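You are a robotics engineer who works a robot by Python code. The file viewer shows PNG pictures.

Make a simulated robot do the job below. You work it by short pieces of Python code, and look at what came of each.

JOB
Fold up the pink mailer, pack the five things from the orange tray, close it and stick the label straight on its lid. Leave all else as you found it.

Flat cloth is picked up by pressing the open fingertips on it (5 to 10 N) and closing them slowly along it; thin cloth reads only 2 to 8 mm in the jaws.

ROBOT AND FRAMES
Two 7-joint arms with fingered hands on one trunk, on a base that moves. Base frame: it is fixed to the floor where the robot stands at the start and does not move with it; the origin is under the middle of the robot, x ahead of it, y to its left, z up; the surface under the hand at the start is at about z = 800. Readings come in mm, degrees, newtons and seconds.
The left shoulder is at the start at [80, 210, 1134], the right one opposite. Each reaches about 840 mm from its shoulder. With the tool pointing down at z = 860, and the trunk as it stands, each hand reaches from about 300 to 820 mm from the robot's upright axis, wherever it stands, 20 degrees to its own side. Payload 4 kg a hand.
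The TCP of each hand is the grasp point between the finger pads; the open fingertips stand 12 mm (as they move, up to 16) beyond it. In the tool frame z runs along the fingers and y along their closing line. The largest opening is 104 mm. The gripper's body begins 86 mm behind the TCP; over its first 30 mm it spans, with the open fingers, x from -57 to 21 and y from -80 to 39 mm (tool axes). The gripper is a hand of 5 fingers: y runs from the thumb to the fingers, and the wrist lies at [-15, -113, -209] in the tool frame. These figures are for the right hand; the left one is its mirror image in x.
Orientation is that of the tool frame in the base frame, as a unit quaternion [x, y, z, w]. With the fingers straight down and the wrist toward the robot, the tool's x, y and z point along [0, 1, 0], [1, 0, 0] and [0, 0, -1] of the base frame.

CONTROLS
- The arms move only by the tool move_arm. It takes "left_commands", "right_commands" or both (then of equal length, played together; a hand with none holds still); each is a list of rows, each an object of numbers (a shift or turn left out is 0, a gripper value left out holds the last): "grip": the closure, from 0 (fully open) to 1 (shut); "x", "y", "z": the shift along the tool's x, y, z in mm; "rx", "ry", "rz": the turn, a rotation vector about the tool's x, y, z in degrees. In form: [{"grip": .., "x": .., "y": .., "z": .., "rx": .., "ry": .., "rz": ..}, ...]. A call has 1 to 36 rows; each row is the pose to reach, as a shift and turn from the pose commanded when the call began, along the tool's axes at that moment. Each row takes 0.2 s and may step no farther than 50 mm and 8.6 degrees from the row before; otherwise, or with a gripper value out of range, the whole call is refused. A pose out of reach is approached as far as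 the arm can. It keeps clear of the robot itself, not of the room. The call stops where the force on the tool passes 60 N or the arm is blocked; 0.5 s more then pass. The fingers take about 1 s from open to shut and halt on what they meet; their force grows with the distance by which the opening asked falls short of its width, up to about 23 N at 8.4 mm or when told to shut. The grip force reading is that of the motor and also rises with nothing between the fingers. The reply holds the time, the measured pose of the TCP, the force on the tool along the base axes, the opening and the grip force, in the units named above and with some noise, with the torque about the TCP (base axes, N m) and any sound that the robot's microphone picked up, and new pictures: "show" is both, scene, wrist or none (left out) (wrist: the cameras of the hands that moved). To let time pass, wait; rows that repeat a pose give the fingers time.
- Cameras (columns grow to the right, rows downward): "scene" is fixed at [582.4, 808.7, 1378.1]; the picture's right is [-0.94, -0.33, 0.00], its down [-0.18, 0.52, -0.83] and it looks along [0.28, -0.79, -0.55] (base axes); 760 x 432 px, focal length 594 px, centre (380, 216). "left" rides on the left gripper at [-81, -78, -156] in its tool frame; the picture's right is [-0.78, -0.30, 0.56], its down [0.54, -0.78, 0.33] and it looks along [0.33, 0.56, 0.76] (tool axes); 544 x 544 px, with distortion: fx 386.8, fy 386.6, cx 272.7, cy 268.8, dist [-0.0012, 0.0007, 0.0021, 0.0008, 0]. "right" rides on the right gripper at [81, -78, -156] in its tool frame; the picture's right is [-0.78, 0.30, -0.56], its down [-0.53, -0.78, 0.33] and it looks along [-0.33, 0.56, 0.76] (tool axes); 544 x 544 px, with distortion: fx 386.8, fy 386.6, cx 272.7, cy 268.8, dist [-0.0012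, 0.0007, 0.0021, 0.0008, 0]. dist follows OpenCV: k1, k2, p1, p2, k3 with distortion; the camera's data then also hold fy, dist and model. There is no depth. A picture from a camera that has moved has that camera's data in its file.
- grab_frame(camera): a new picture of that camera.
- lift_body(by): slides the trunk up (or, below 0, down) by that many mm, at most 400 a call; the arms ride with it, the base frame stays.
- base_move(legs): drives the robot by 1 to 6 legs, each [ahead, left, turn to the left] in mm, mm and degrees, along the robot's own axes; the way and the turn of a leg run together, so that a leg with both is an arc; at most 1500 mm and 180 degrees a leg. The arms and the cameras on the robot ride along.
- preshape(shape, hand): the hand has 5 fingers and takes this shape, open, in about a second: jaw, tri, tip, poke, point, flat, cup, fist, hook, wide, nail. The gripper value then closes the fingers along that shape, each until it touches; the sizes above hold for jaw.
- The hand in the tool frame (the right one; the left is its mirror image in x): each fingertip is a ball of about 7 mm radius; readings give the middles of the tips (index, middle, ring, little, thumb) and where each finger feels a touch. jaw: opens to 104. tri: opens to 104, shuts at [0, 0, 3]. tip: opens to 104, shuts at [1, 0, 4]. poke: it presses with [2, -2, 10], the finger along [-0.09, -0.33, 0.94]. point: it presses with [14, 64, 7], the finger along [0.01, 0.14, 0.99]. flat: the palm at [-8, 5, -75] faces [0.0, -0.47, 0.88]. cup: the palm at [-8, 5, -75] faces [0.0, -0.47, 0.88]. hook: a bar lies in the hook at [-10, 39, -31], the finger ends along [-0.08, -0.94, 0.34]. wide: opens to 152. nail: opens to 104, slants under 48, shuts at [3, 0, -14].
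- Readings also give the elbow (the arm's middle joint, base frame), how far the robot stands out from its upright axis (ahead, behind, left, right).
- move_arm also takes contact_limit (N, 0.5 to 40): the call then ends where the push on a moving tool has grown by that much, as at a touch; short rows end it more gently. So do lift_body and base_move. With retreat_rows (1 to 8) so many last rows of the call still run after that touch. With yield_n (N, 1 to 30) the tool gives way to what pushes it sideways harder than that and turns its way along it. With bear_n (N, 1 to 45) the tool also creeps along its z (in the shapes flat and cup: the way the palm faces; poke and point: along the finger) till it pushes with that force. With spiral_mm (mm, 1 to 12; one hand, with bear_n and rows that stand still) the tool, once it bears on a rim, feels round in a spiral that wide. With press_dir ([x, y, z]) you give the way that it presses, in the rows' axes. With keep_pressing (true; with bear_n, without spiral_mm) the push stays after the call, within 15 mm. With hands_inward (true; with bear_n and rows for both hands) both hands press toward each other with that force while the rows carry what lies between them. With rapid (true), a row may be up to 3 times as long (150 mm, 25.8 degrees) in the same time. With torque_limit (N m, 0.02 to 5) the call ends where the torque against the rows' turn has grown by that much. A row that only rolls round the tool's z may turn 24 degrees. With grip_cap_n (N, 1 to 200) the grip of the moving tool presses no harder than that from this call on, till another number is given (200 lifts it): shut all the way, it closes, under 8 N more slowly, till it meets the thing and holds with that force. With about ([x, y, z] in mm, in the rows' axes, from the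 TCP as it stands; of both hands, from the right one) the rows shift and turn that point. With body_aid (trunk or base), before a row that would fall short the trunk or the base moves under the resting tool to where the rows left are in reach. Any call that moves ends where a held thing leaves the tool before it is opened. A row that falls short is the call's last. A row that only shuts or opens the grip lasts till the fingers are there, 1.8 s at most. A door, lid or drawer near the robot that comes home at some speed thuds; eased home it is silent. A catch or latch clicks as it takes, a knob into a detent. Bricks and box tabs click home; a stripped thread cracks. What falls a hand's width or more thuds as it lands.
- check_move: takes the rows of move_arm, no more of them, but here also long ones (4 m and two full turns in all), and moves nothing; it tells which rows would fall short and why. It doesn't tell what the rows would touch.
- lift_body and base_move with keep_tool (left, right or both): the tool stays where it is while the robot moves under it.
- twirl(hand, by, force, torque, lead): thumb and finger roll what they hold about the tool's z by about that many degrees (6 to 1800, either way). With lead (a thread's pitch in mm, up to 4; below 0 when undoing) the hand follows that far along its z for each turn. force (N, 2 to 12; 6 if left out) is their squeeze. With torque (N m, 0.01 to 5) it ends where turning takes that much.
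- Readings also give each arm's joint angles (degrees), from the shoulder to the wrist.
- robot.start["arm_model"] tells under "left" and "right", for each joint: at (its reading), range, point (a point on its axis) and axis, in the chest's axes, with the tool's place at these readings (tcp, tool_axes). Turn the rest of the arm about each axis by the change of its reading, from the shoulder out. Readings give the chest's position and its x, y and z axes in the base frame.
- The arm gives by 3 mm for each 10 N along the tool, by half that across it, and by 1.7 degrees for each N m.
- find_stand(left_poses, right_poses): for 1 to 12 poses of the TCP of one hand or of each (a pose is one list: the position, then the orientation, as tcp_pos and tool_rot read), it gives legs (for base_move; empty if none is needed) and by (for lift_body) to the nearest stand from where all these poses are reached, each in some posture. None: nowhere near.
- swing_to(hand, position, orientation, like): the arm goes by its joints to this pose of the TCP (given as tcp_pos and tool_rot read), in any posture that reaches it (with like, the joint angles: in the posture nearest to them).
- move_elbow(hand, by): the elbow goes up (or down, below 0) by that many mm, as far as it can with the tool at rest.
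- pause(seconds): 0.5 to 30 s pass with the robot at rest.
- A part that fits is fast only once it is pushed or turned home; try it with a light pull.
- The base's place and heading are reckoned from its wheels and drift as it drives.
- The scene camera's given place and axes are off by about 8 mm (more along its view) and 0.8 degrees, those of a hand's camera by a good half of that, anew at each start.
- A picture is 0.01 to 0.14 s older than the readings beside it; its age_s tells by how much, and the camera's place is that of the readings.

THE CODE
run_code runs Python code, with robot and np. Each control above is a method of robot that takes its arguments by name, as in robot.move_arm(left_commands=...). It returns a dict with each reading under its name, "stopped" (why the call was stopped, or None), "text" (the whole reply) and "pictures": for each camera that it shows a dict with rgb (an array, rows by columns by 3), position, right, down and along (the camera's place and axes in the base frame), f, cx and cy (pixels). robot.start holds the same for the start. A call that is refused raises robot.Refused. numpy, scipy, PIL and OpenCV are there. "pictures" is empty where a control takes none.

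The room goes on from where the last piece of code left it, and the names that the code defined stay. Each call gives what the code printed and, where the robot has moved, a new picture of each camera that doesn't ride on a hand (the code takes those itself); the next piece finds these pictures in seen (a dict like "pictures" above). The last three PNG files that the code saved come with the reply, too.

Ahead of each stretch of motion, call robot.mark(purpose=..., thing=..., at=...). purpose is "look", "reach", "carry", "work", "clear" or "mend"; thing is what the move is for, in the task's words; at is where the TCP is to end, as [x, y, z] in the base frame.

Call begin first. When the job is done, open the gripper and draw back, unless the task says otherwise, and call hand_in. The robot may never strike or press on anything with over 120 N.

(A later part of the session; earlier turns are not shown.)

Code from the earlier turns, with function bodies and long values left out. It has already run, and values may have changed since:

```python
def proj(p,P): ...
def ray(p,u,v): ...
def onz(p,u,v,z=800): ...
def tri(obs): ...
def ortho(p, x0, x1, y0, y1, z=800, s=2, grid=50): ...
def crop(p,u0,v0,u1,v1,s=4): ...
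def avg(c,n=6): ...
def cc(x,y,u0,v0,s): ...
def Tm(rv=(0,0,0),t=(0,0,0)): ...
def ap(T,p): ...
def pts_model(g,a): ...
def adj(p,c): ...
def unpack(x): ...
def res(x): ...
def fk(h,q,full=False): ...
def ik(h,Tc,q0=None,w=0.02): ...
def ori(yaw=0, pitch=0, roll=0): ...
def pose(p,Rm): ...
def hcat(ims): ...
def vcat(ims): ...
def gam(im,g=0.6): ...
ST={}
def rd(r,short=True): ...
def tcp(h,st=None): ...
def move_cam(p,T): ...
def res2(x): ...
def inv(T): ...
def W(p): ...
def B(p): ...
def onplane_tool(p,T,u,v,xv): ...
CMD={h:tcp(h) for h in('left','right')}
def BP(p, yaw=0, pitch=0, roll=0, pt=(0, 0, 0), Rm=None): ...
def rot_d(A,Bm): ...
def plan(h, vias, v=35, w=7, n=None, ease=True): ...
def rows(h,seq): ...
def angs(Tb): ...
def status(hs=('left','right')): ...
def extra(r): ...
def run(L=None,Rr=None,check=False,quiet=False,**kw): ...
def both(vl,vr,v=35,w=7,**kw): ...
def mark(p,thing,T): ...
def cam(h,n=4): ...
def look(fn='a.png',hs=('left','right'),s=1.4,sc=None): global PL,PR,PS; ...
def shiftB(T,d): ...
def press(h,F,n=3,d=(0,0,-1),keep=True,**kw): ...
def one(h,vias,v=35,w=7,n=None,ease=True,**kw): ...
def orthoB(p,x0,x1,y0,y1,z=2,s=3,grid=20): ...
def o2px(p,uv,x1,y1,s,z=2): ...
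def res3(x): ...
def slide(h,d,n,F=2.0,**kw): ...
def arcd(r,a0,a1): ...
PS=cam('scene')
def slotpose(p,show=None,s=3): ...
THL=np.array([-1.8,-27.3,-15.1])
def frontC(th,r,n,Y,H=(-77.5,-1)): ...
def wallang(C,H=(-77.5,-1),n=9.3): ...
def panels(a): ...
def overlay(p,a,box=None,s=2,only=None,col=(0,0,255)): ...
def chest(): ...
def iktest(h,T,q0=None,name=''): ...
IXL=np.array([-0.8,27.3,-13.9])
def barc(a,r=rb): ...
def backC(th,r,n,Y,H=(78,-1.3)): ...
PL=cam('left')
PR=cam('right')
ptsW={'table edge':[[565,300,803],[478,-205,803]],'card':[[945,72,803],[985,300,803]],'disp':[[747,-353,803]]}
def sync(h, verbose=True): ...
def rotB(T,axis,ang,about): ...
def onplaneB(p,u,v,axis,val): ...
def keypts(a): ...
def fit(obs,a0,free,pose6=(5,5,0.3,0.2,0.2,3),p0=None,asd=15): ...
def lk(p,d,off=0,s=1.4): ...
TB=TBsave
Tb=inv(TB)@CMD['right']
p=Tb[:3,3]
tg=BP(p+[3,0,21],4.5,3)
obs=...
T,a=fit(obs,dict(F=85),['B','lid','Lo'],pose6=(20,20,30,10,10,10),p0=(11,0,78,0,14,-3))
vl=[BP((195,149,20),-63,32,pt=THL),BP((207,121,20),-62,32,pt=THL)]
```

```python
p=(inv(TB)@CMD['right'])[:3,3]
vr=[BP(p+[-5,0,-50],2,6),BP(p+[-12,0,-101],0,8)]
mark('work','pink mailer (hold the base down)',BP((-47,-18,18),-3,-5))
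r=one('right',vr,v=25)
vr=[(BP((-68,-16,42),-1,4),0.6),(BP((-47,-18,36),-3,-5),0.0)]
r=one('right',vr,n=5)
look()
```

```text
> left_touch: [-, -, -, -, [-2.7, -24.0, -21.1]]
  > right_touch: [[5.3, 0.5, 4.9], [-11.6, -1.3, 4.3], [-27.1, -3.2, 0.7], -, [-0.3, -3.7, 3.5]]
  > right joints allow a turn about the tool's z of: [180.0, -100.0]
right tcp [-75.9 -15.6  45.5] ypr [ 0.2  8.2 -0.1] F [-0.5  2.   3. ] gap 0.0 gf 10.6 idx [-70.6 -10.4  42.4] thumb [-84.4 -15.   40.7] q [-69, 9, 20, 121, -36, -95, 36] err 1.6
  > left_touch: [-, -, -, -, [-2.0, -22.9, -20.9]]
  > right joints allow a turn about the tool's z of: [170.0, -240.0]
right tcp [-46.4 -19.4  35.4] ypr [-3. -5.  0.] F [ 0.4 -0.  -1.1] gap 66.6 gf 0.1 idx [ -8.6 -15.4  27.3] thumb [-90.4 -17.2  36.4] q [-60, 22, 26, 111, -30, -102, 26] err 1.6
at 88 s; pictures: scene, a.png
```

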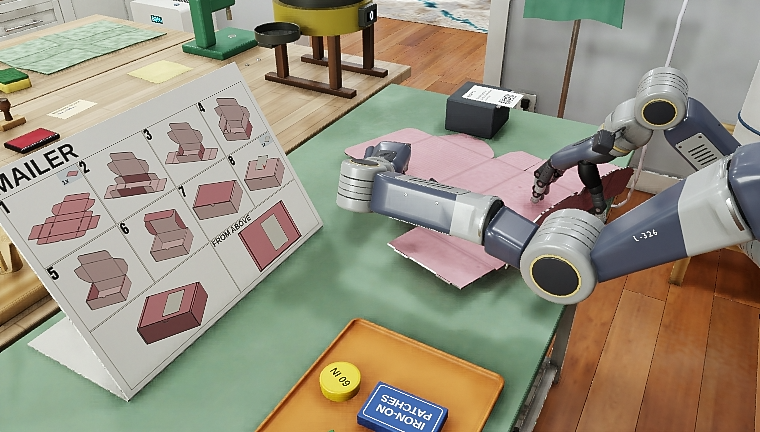

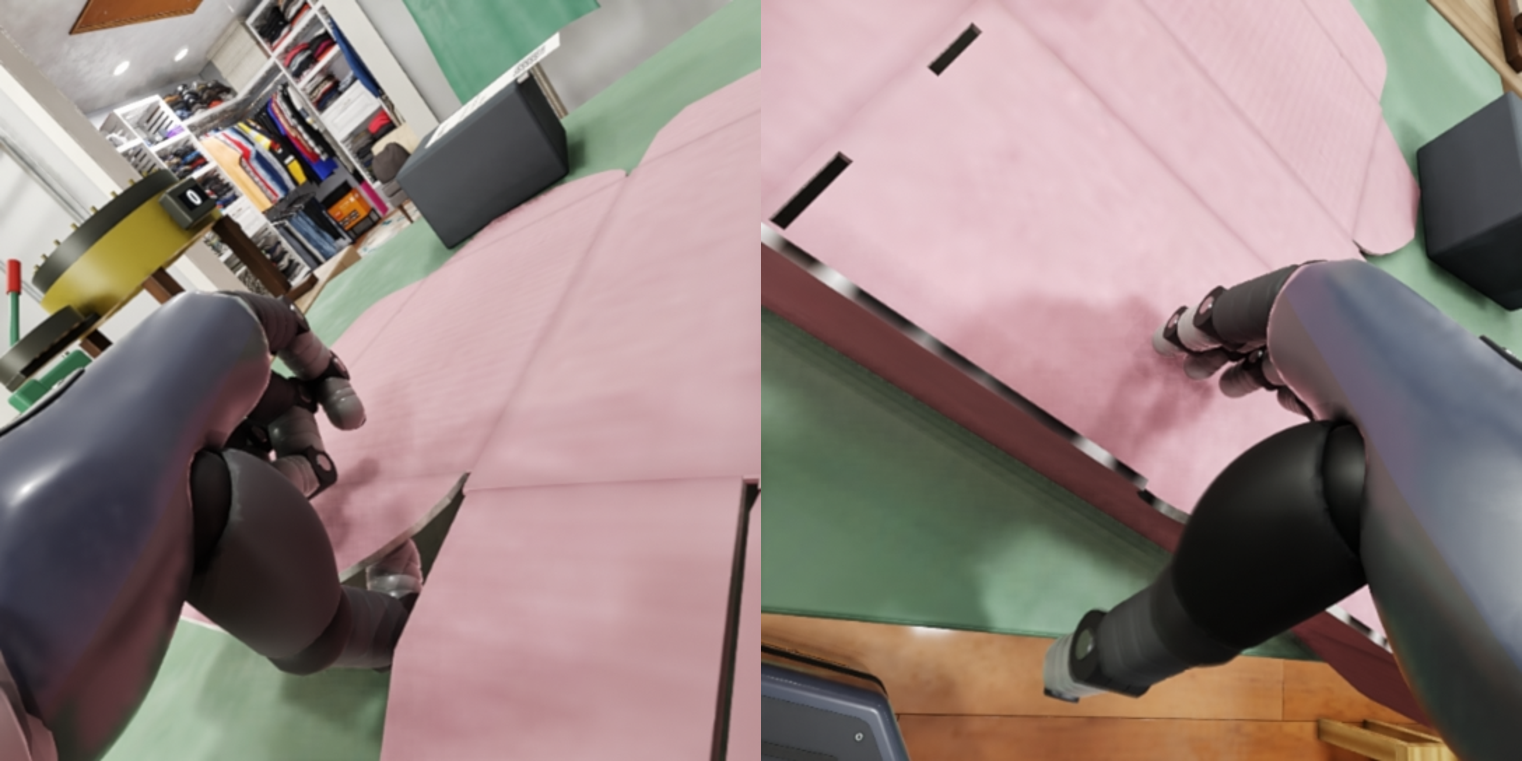

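```python
r=one('right',[BP((-46,-18,14),-3,-5)],v=5,ease=False,contact_limit=12)
r=press('right',18,n=3)
status(['left'])
look()
D=slotpose(PR)
```

```text
> left_touch: [-, -, -, -, [-5.9, -25.6, -20.3]]
  > right_touch: [-, [-9.1, 61.1, 11.0], -, -, -]
  > right joints allow a turn about the tool's z of: [170.0, -240.0]
right tcp [-45.9 -17.   17.1] ypr [-3.1 -4.1 -0. ] F [-1.8 -0.6  8.7] gap 93.9 gf 0.1 idx [ 12.9 -15.1  10.6] thumb [-104.9  -13.4   19.9] q [-61, 18, 26, 110, -29, -98, 29] err 3.3
  > left_mean force: [-0.53, -0.46, -3.62]
  > left_touch: [-, -, -, -, [-6.0, -24.1, -20.5]]
  > right_mean force: [-1.74, 0.69, 13.19]
  > right_still pressing with: 18
  > right_touch: [-, [-8.3, 61.4, 10.8], -, -, -]
  > right joints allow a turn about the tool's z of: [170.0, -240.0]
right tcp [-45.2 -17.7  15.1] ypr [-3.2 -3.   0.1] F [-2.  -1.  15.3] gap 94.2 gf 0.0 idx [ 13.7 -15.9   9.7] thumb [-104.3  -14.    16.8] q [-61, 18, 25, 110, -29, -97, 30] err 0.0
left tcp [223.2  94.4  20.5] ypr [-61.8  32.2  -0.3] F [-0.3  0.5 -4.6] gap 41.5 gf 0.1 idx [229.2  80.6  48. ] thumb [204.7 121.1  18.5] q [6, 53, 3, 34, 66, -72, -86] err 1.2
slots [[68.8, 106.2], [-10.7, 111.1]]
shift [22.1 -5. ] turn -3.49
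at 94 s; pictures: scene, a.png
```

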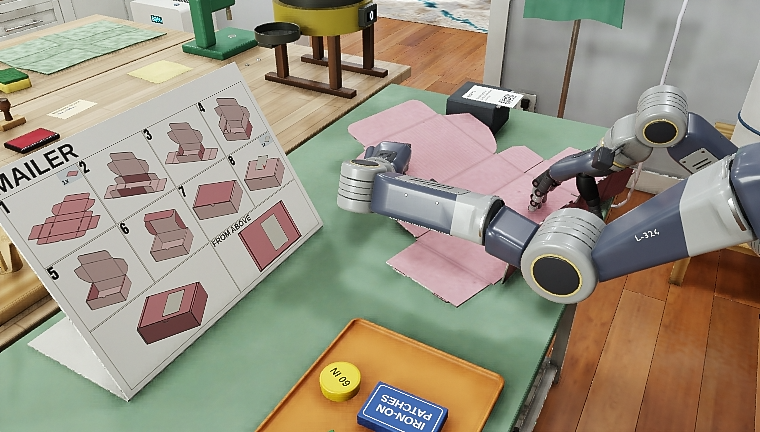

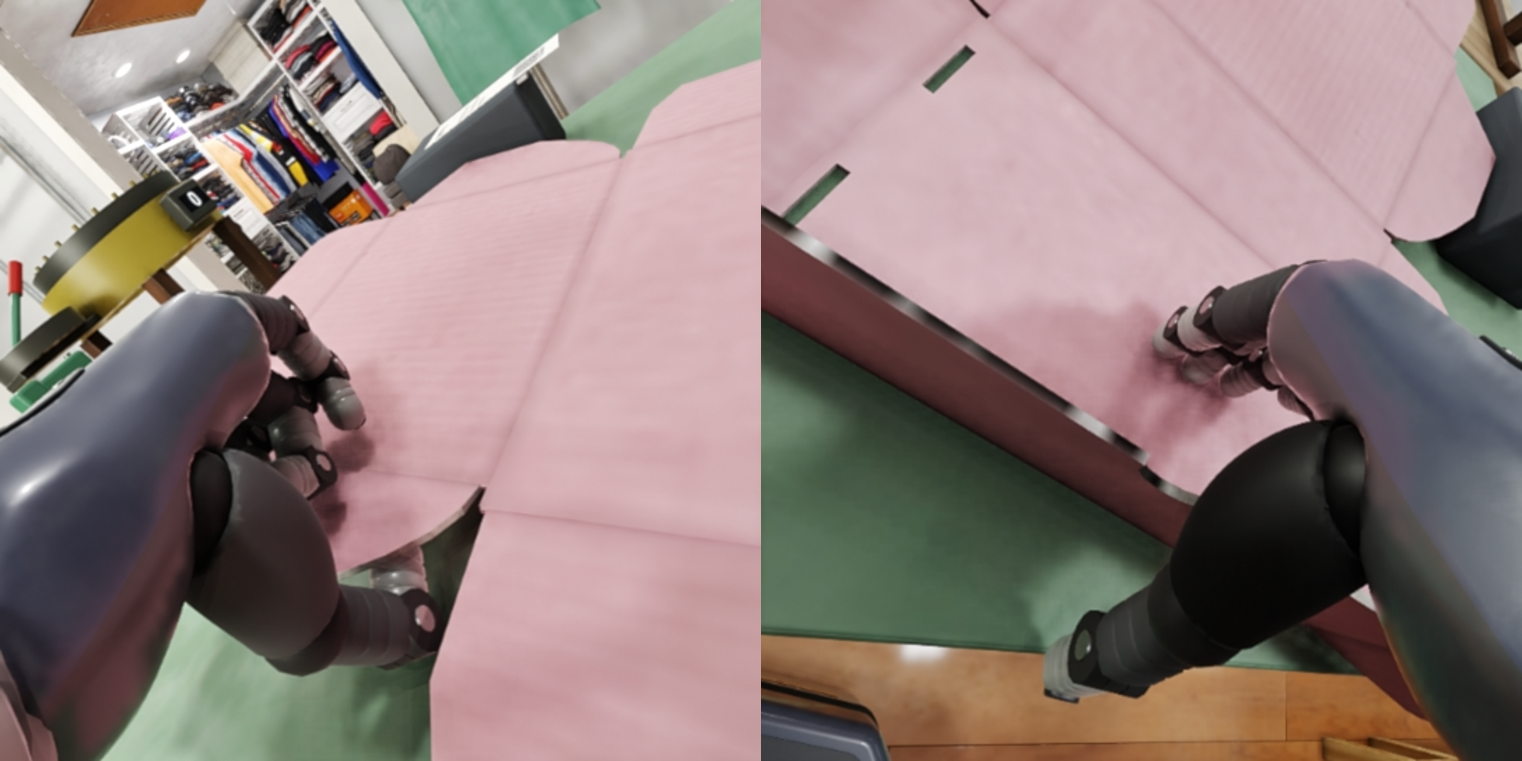

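```python
obs=lk(PL,{'lid0L':(484,488),'lid0R':(621,155),'e2LB':(431,680)})+lk(PR,{'baseLB':(988,15),'s1LB':(970,50),'s0LB':(928,88),'s0LF':(843,170),'lid0R':(1385,232),'d1R':(1496,157)},761)
T,a=fit(obs,dict(F=85,B=14),['B','lid'],pose6=(20,20,1,1,1,10),p0=(18,-5,0,0,0,-4))
TB=TB@Tm((0,0,np.degrees(np.arctan2(T[1,0],T[0,0]))),(T[0,3],T[1,3],0)); status()
hcat([overlay(PL,a,None,2).resize((760,760)),overlay(PR,a,None,2).resize((760,760))]).save('a.png')
for k,v in ptsW.items(): print(k,B(v).round(0).tolist())
```

```text
pose [24.1 -4.  -1.3 -0.4 -0.5 -3.5] angles {'B': 13.4, 'lid': 0.9} res px [1.  1.1 1.3 0.6 1.7 0.3 2.  3.3 0.8]
left tcp [192.8 110.3  20.5] ypr [-58.3  32.2  -0.3] F [-0.4  0.5 -4.6] gap 41.5 gf 0.1 idx [199.6  96.9  48. ] thumb [172.6 135.8  18.5] q [6, 53, 3, 34, 66, -72, -86] err 1.2
right tcp [-68.4 -17.9  15.1] ypr [ 0.3 -3.   0.1] F [-1.9 -1.1 15.3] gap 94.2 gf 0.0 idx [ -9.7 -12.5   9.7] thumb [-127.6  -17.8   16.8] q [-61, 18, 25, 110, -29, -97, 30] err 0.0
table edge [[-230.0, 320.0, 1.0], [-82.0, -171.0, 1.0]]
card [[211.0, 286.0, 1.0], [145.0, 508.0, 1.0]]
disp [[224.0, -183.0, 1.0]]
at 94 s; pictures: a.png
```

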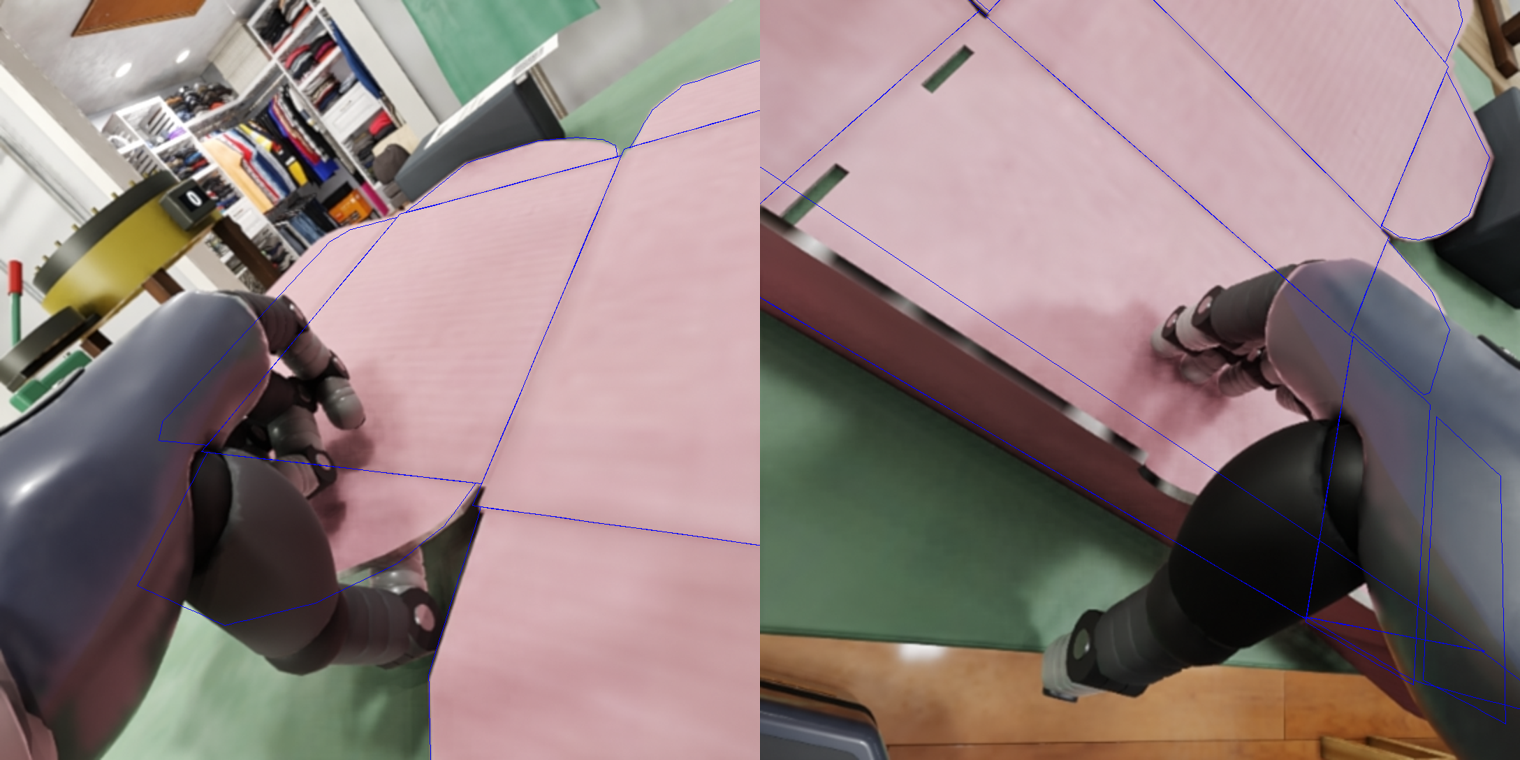

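```python
sync('left',False); Tth=CMD['left'].copy(); HB=np.array([77.5,0,1.0]); C0=ap(inv(TB)@Tth,THL)
def thumb_arc(th,lag):
    T=rotB(Tth,(0,-1,0),th-14,HB); C=ap(inv(TB)@T,THL)
    return rotB(T,(0,1,0),lag,C)
vl=[thumb_arc(th,lag) for th,lag in[(22,2),(32,4),(44,6),(56,8),(68,9),(81,10)]]
s=plan('left',vl,v=14,w=5); run(s,None,check=True)
q=None
for T in vl: q=iktest('left',T,q); print('   cam',ap(inv(TB)@T,[-81,-78,-156]).round(0))
```

```text
CHECK 13 every row is in reach
left fingertips at the last pose, as now bent (base frame): [[750.0, -43.0, 936.0], [754.0, 4.0, 931.0], [761.0, 16.0, 942.0], [765.0, 25.0, 951.0], [775.0, -11.0, 898.0]]
 [  6.  50.   4.  40.  68. -72. -89.] err 0.0 elbow [-209.  218.  123.] wrist [ 82. 294. 143.]
   cam [ 33. 194. 112.]
 [  6.  45.   6.  49.  71. -72. -94.] err 0.0 elbow [-226.  213.  105.] wrist [ 60. 294. 146.]
   cam [ 17. 194. 108.]
 [   5.   39.    7.   58.   75.  -72. -101.] err 0.0 elbow [-249.  206.   87.] wrist [ 33. 294. 143.]
   cam [ -3. 194.  98.]
 [   5.   34.    9.   65.   80.  -72. -109.] err 0.0 elbow [-272.  198.   72.] wrist [  6. 294. 135.]
   cam [-22. 194.  85.]
 [   4.   29.   12.   70.   87.  -73. -120.] err 0.0 elbow [-295.  191.   59.] wrist [-20. 294. 120.]
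   cam [-37. 194.  65.]
 [   2.   23.   14.   73.   96.  -75. -134.] err 0.0 elbow [-320.  184.   49.] wrist [-44. 294.  98.]
   cam [-50. 194.  40.]
at 96 s; pictures: scene
```

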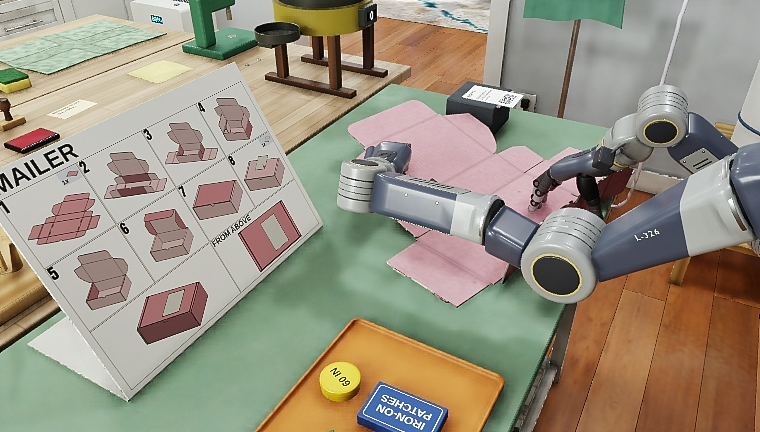

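```python
vl=[thumb_arc(th,lag) for th,lag in[(22,2),(32,4),(44,6),(58,8),(73,10)]]
s=plan('left',vl,v=12,w=4.5)
mark('work','pink mailer (back wall)',vl[-1])
r=run(s+s[-1:]*2,None)
look()
```

```text
> left_mean force: [2.08, -0.71, -2.92]
  > left_touch: [-, -, [29.2, -6.2, -33.0], -, [-7.4, -26.1, -19.8]]
  > right_mean force: [-5.59, 1.17, 17.46]
  > right_still pressing with: 18
  > right_touch: [-, [-9.7, 61.7, 10.4], -, -, -]
  > left joints allow a turn about the tool's z of: [280.0, -80.0]
left tcp [121.8 110.8 109. ] ypr [-46.6  63.3  40.1] F [ 2.7  0.8 -4. ] gap 40.5 gf 0.1 idx [105.5  97.3 132. ] thumb [110.1 135.1  92. ] q [3, 26, 13, 72, 90, -73, -125] err 1.4
at 101 s; pictures: scene, a.png
```

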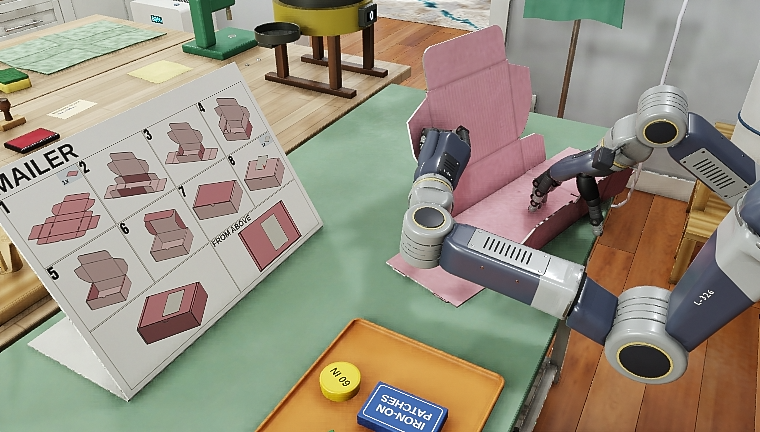

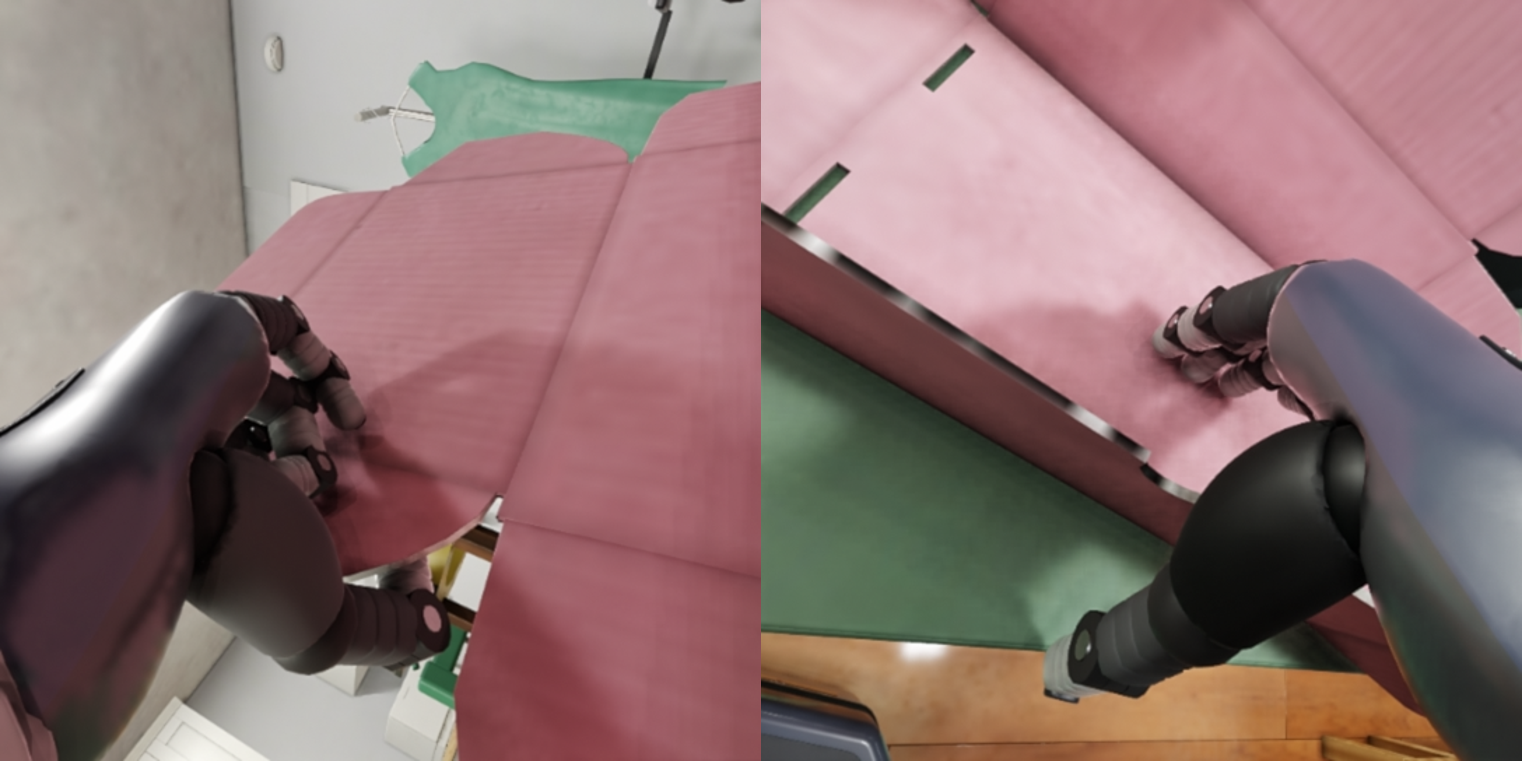

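```python
vl=[thumb_arc(th,lag) for th,lag in[(58,8),(44,6),(30,4)]]
r=one('left',vl,v=20,w=6.5)
look()
```

```text
> left_touch: [[3.2, 23.1, -7.1], -, -, -, [-4.0, -25.4, -21.4]]
  > right_still pressing with: 18
  > right_touch: [-, [-9.5, 61.9, 11.2], -, -, -]
  > left joints allow a turn about the tool's z of: [50.0, -220.0]
left tcp [183.2 109.8  53. ] ypr [-58.1  38.3  10.4] F [-0.1  0.8 -1.2] gap 40.6 gf 0.0 idx [184.5  95.1  79.7] thumb [165.6 136.2  46.9] q [6, 46, 6, 48, 69, -73, -92] err 1.5
at 107 s; pictures: scene, a.png
```

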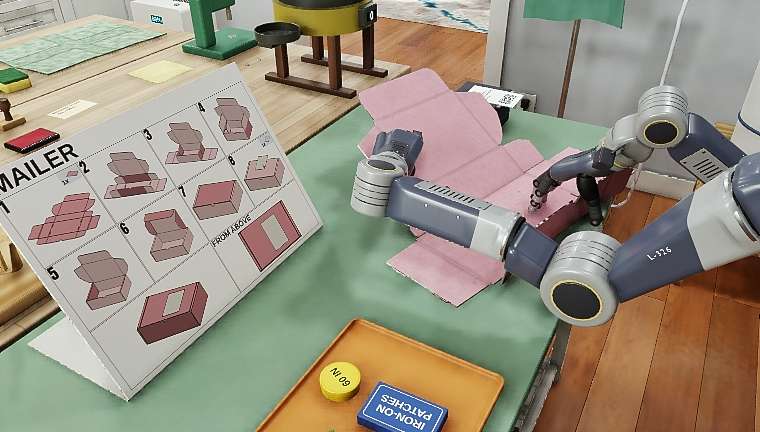

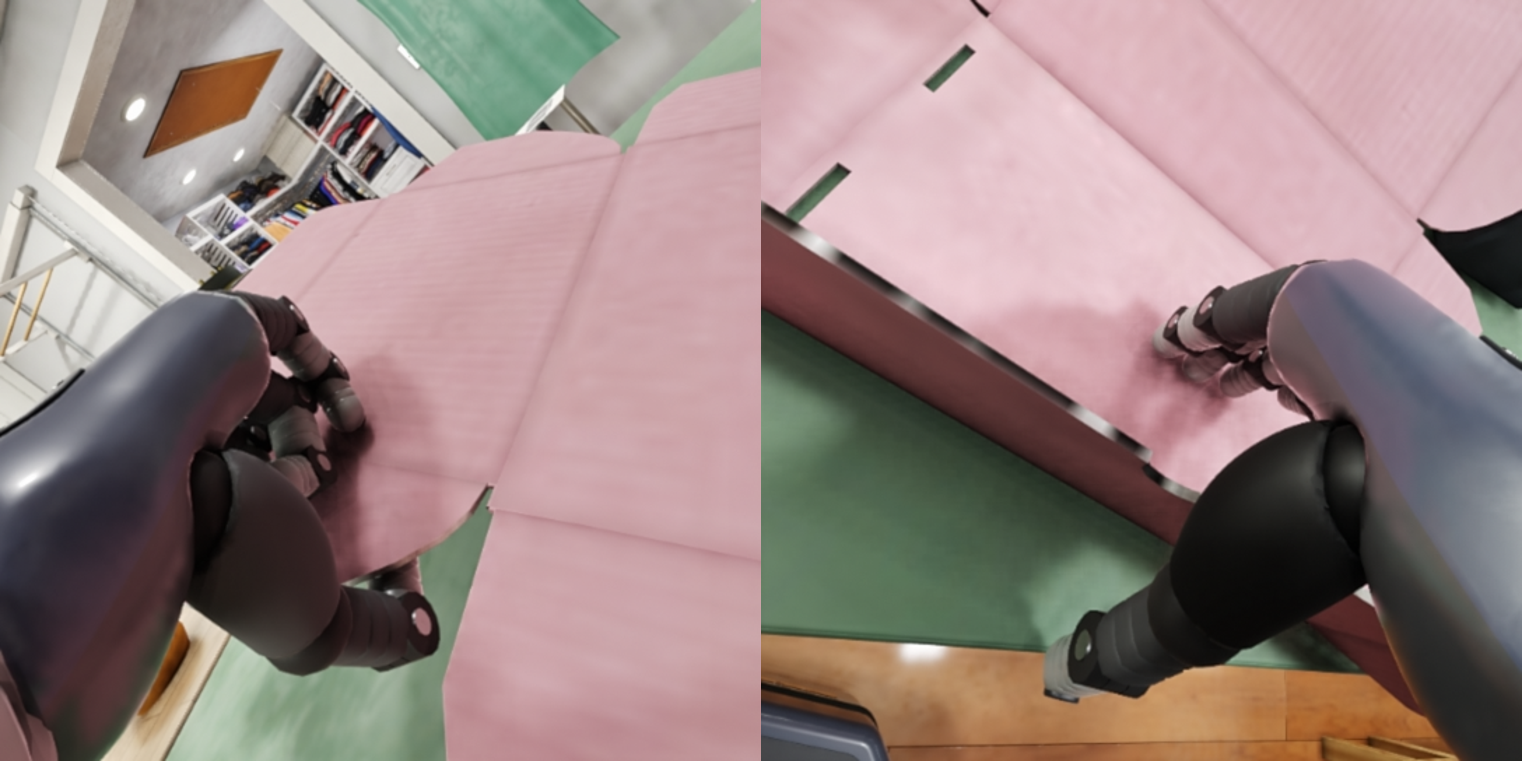

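```python
T1=shiftB(CMD['left'],(-10,30,-7))
vl=[T1,BP((205,165,125),-35,18,pt=IXL),BP((272,148,135),-12,3,pt=IXL)]
one('left',vl,check=True)
mark('reach','pink mailer (behind the lid flap)',vl[-1])
r=one('left',vl,v=28)
look()
```

```text
CHECK 12 every row is in reach
left fingertips at the last pose, as now bent (base frame): [[938.0, -78.0, 937.0], [919.0, -50.0, 969.0], [926.0, -35.0, 977.0], [932.0, -25.0, 984.0], [893.0, -46.0, 936.0]]
  > right_still pressing with: 18
  > right_touch: [-, [-10.1, 62.1, 10.6], -, -, -]
  > left joints allow a turn about the tool's z of: [30.0, -70.0]
left tcp [247.5 155.4 121.2] ypr [-11.9   3.   -0.2] F [-0.3  0.2 -0.5] gap 40.2 gf 0.0 idx [273.1 148.3 136. ] thumb [219.  160.2 134. ] q [0, 69, -9, 41, 17, -70, -11] err 2.2
at 114 s; pictures: scene, a.png
```

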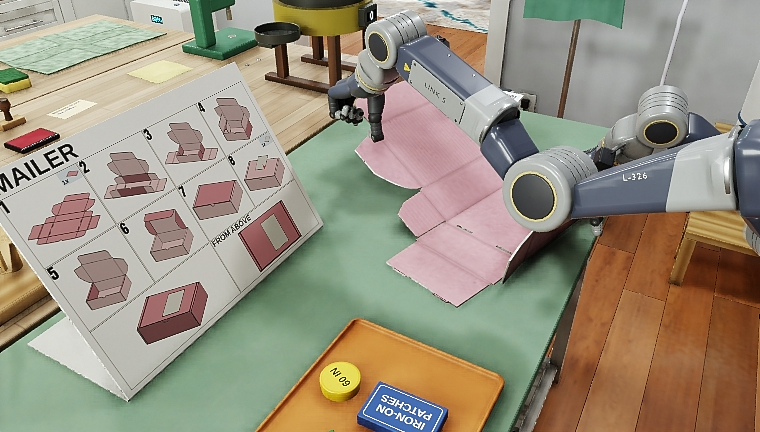

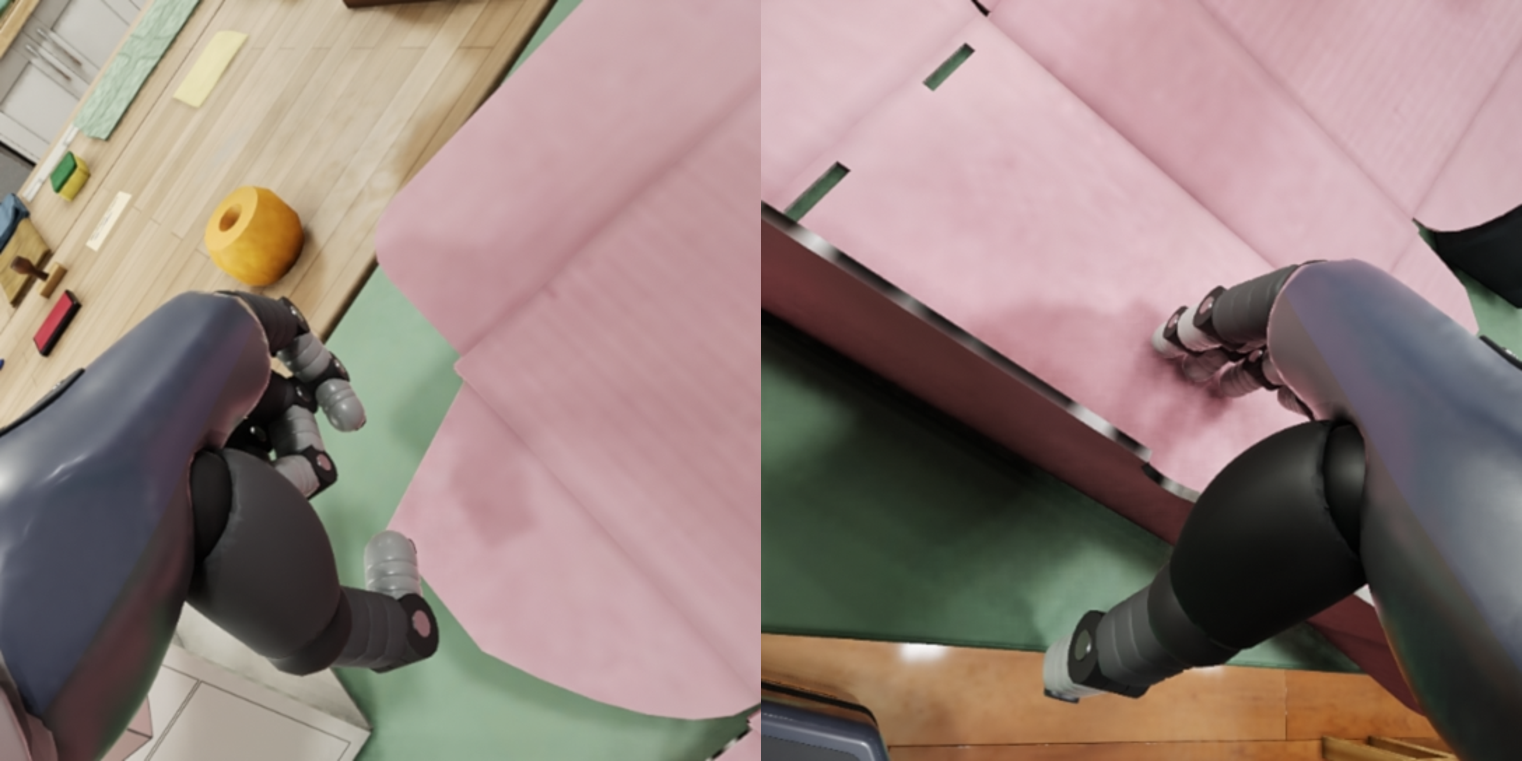

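```python
obs=lk(PL,{'lid1L':(454,368),'d1L':(386,527),'d2L':(481,650)})+lk(PR,{'baseLB':(988,15),'s1LB':(970,48),'s0LB':(928,87),'s0LF':(843,168),'lid0R':(1413,219)},761)+[(PS,'d1L',np.array([355,151.])),(PS,'e1LB',np.array([398,210.]))]
T,a=fit(obs,dict(F=78,B=28),['B','lid','dL'],pose6=(2,2,0.5,.3,.3,.5))
print(ap(T,panels(a)['dL'])); print(ap(T,panels(a)['tuck']))
hcat([overlay(PL,a,None,2).resize((760,760)),overlay(PS,a,(330,60,620,320),3)]).save('a.png')
```

```text
pose [-2.6  0.3 -0.5 -0.1 -0.   0. ] angles {'B': 29.8, 'lid': 1.6, 'dL': -3.9} res px [1.6 4.8 3.3 1.4 2.2 1.1 2.3 1.  0.7 5. ]
[[141.2 110.4  38.7]
 [145.2 126.3  39.9]
 [154.2 141.3  44.2]
 [171.9 158.3  53.7]
 [197.1 173.3  67.8]
 [244.3 173.3  96.7]
 [262.3 110.5 112.8]]
[[ 266.6 -105.5  115.6]
 [ 305.  -105.5  139.1]
 [ 316.1  -92.5  145.9]
 [ 316.1   93.5  145.7]
 [ 305.   106.5  138.9]
 [ 266.6  106.5  115.4]]
at 114 s; pictures: a.png
```

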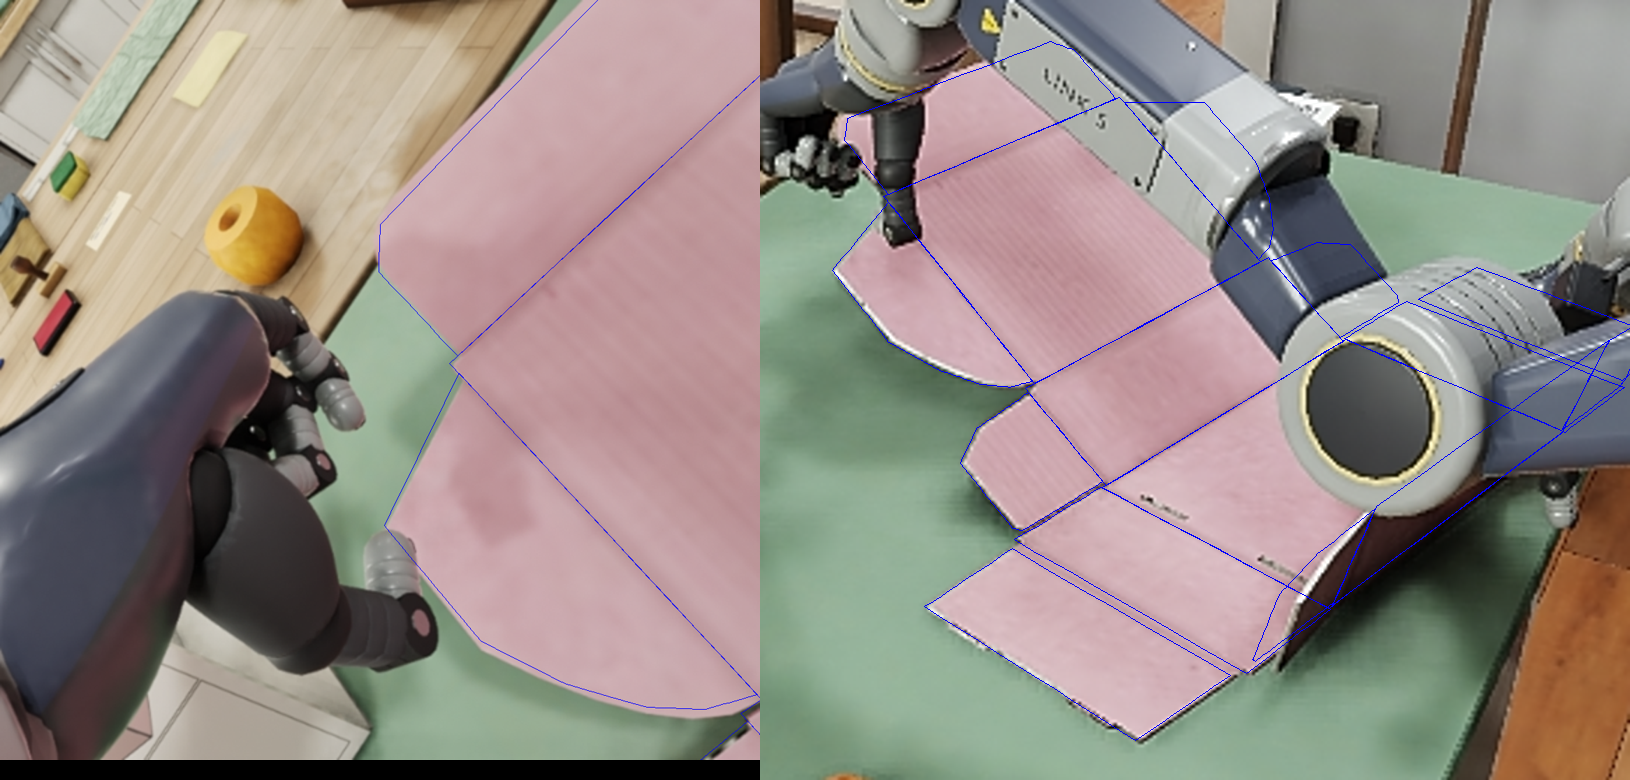

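```python
HB2=(75.5,0.5)
vl=[BP((268,141,113),-10,-1,pt=IXL),BP((263,140,96),-10,-3,pt=IXL),BP(backC(31,194,10,139,HB2),-10,-3,pt=IXL),BP(backC(37,192,8,138,HB2),-10,-3,pt=IXL)]
r=one('left',vl,v=14)
sync('right')
vr=[shiftB(tcp('right'),(0,-3,12)),BP((-66,-120,30),0,-4),BP((-66,-225,26),0,-4)]
one('right',vr,check=True)
look()
```

```text
> left_touch: [[-3.7, 28.0, -12.2], -, -, -, -]
  > right_still pressing with: 18
  > right_touch: [-, [-8.3, 60.2, 12.0], -, -, -]
  > left joints allow a turn about the tool's z of: [50.0, -80.0]
left tcp [213.7 148.6 107.4] ypr [-9.  -1.5  0.1] F [16.7  8.6 11.4] gap 45.0 gf 0.1 idx [244.5 142.7 120.9] thumb [186.2 151.8 122.4] q [-1, 64, -11, 50, 13, -78, -5] err 13.6
sync right cmd-measured [-0.5  0.8 -8.3] 2.18 cmd-tracked [-1.4 -0.1 -8. ] 1.98
CHECK 8 every row is in reach
right fingertips at the last pose, as now bent (base frame): [[524.0, -282.0, 821.0], [515.0, -296.0, 820.0], [509.0, -313.0, 824.0], [500.0, -325.0, 843.0], [416.0, -234.0, 831.0]]
at 120 s; pictures: scene, a.png
```

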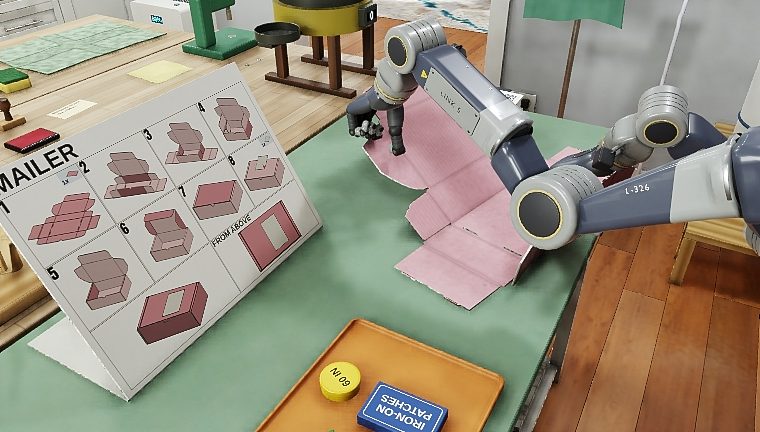

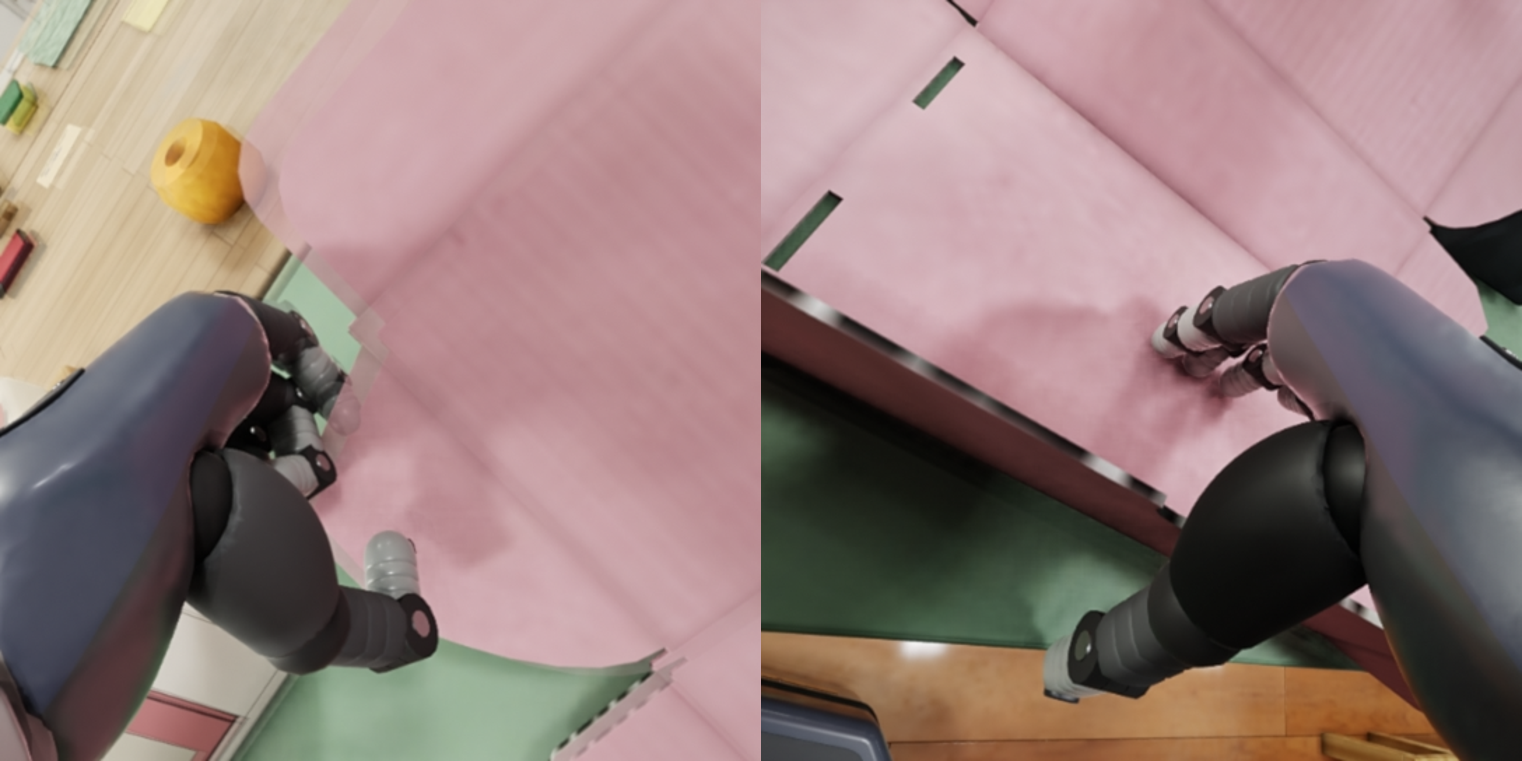

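```python
look()
print(B(PL['position']))
```

```text
[125.6  72.6 263. ]
at 123 s; pictures: a.png
```

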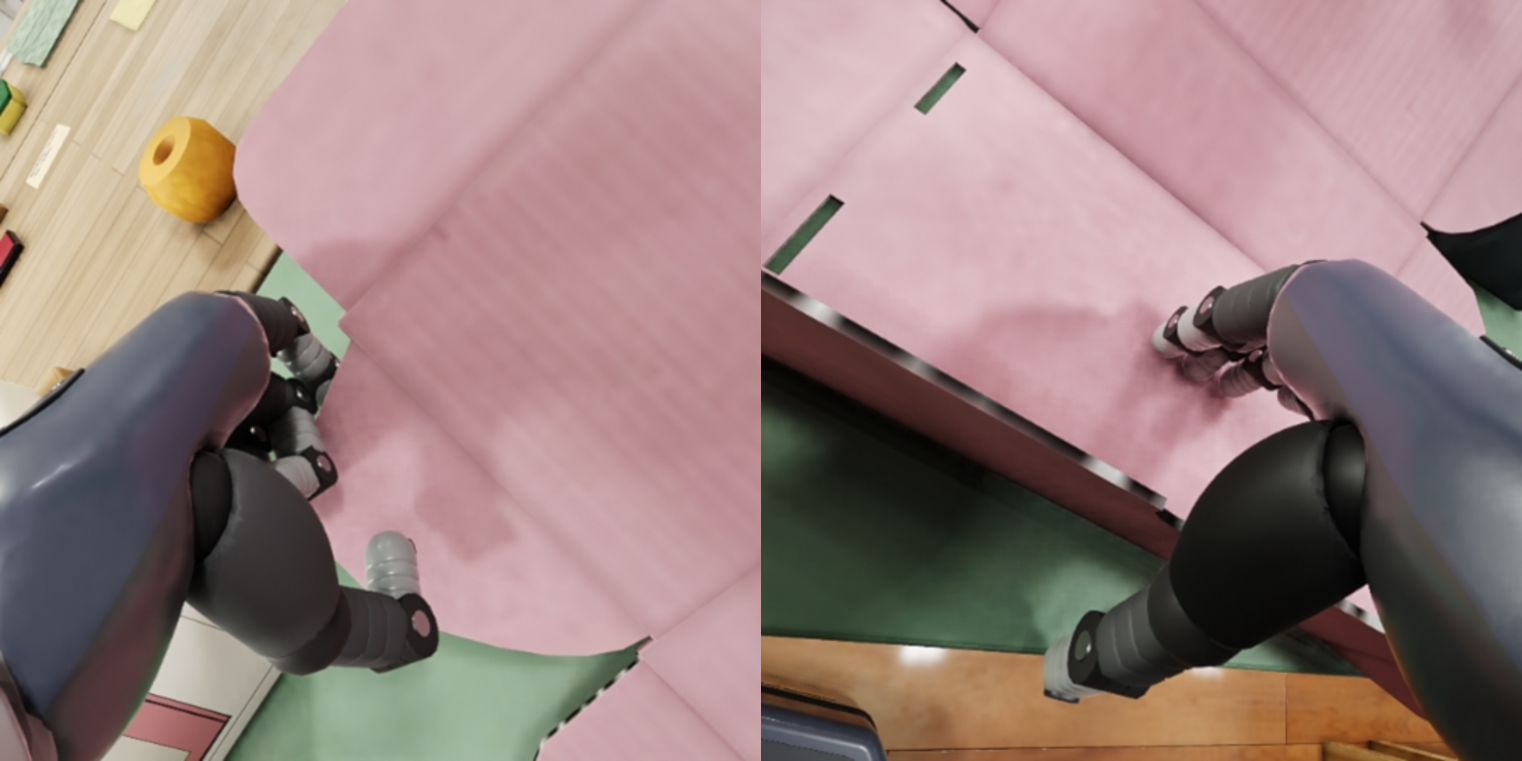

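```python
obs=lk(PL,{'lid1L':(338,322),'lid0L':(652,636)})+lk(PR,{'baseLB':(978,31),'s1LB':(961,66),'s0LB':(919,110),'s0LF':(838,198),'lid0R':(1422,223),'nL':(1165,497)},761)
T,a=fit(obs,dict(F=78,B=37),['B','lid','F'],pose6=(10,10,0.5,.3,.3,5))
def flat(T): return Tm((0,0,np.degrees(np.arctan2(T[1,0],T[0,0]))),(T[0,3],T[1,3],0))
TB=TB@flat(T); sync('left'); sync('right'); status()
vr=[shiftB(tcp('right'),(0,-4,13)),BP((-64,-120,31),0,-4),BP((-64,-223,25),0,-4)]
mark('work','pink mailer (hold it by the side panel)',BP((-64,-223,15),0,-4))
r=one('right',vr,v=35)
r=one('right',[BP((-64,-223,12),0,-4)],v=5,ease=False,contact_limit=8,quiet=True)
r=press('right',26,n=4)
look(sc=(380,60,700,330,4))
```

```text
pose [-10.1  -3.2  -0.2  -0.4  -0.1   1.6] angles {'B': 32.5, 'lid': 6.4, 'F': 82.3} res px [7.3 1.6 2.3 2.4 1.9 1.1 1.3 0.2]
sync left cmd-measured [-7.8 -4.1 -9.7] 1.77 cmd-tracked [-0.1  0.7  0.5] 0.03
sync right cmd-measured [ 0.1  1.1 -9.3] 2.19 cmd-tracked [ 0.5  0.3 -1. ] 0.03
left tcp [228.  145.5 107.4] ypr [-10.6  -1.5   0.1] F [17.   8.1 11.4] gap 45.0 gf 0.1 idx [258.6 138.7 120.9] thumb [200.5 149.4 122.4] q [-1, 64, -11, 50, 13, -78, -5] err 13.1
right tcp [-59.6 -13.9  15.4] ypr [-1.7 -2.9 -0.1] F [-7.8 -3.2 18.4] gap 94.2 gf 0.1 idx [ -0.8 -10.6  10.1] thumb [-118.8  -11.7   17. ] q [-62, 17, 25, 110, -29, -97, 30] err 9.4
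  > right joints allow a turn about the tool's z of: [220.0, -40.0]
right tcp [ -63.7 -223.4   25.1] ypr [-0.1 -4.   0.1] F [0.1 0.5 0.3] gap 94.9 gf 0.2 idx [  -5.1 -218.3   18.7] thumb [-122.8 -222.9   27.8] q [-36, 4, 43, 128, 0, -98, -5] err 0.5
  > left_mean force: [0.8, -0.03, -0.04]
  > left_touch: [[-2.1, 23.3, -18.9], [8.0, 22.3, -23.3], -, -, -]
  > right_mean force: [-5.35, 0.02, 19.04]
  > right_still pressing with: 26
  > right_touch: [-, [-9.1, 60.4, 11.5], -, -, -]
  > right joints allow a turn about the tool's z of: [220.0, -50.0]
right tcp [ -63.4 -222.1   12.7] ypr [-0.6 -0.6 -0.3] F [-6.5 -2.4 24.7] gap 93.7 gf 0.0 idx [  -4.4 -217.7    9.8] thumb [-122.6 -221.1   11.9] q [-37, -3, 42, 128, 2, -89, 1] err 0.0
at 133 s; pictures: scene, a.png, s.png
```

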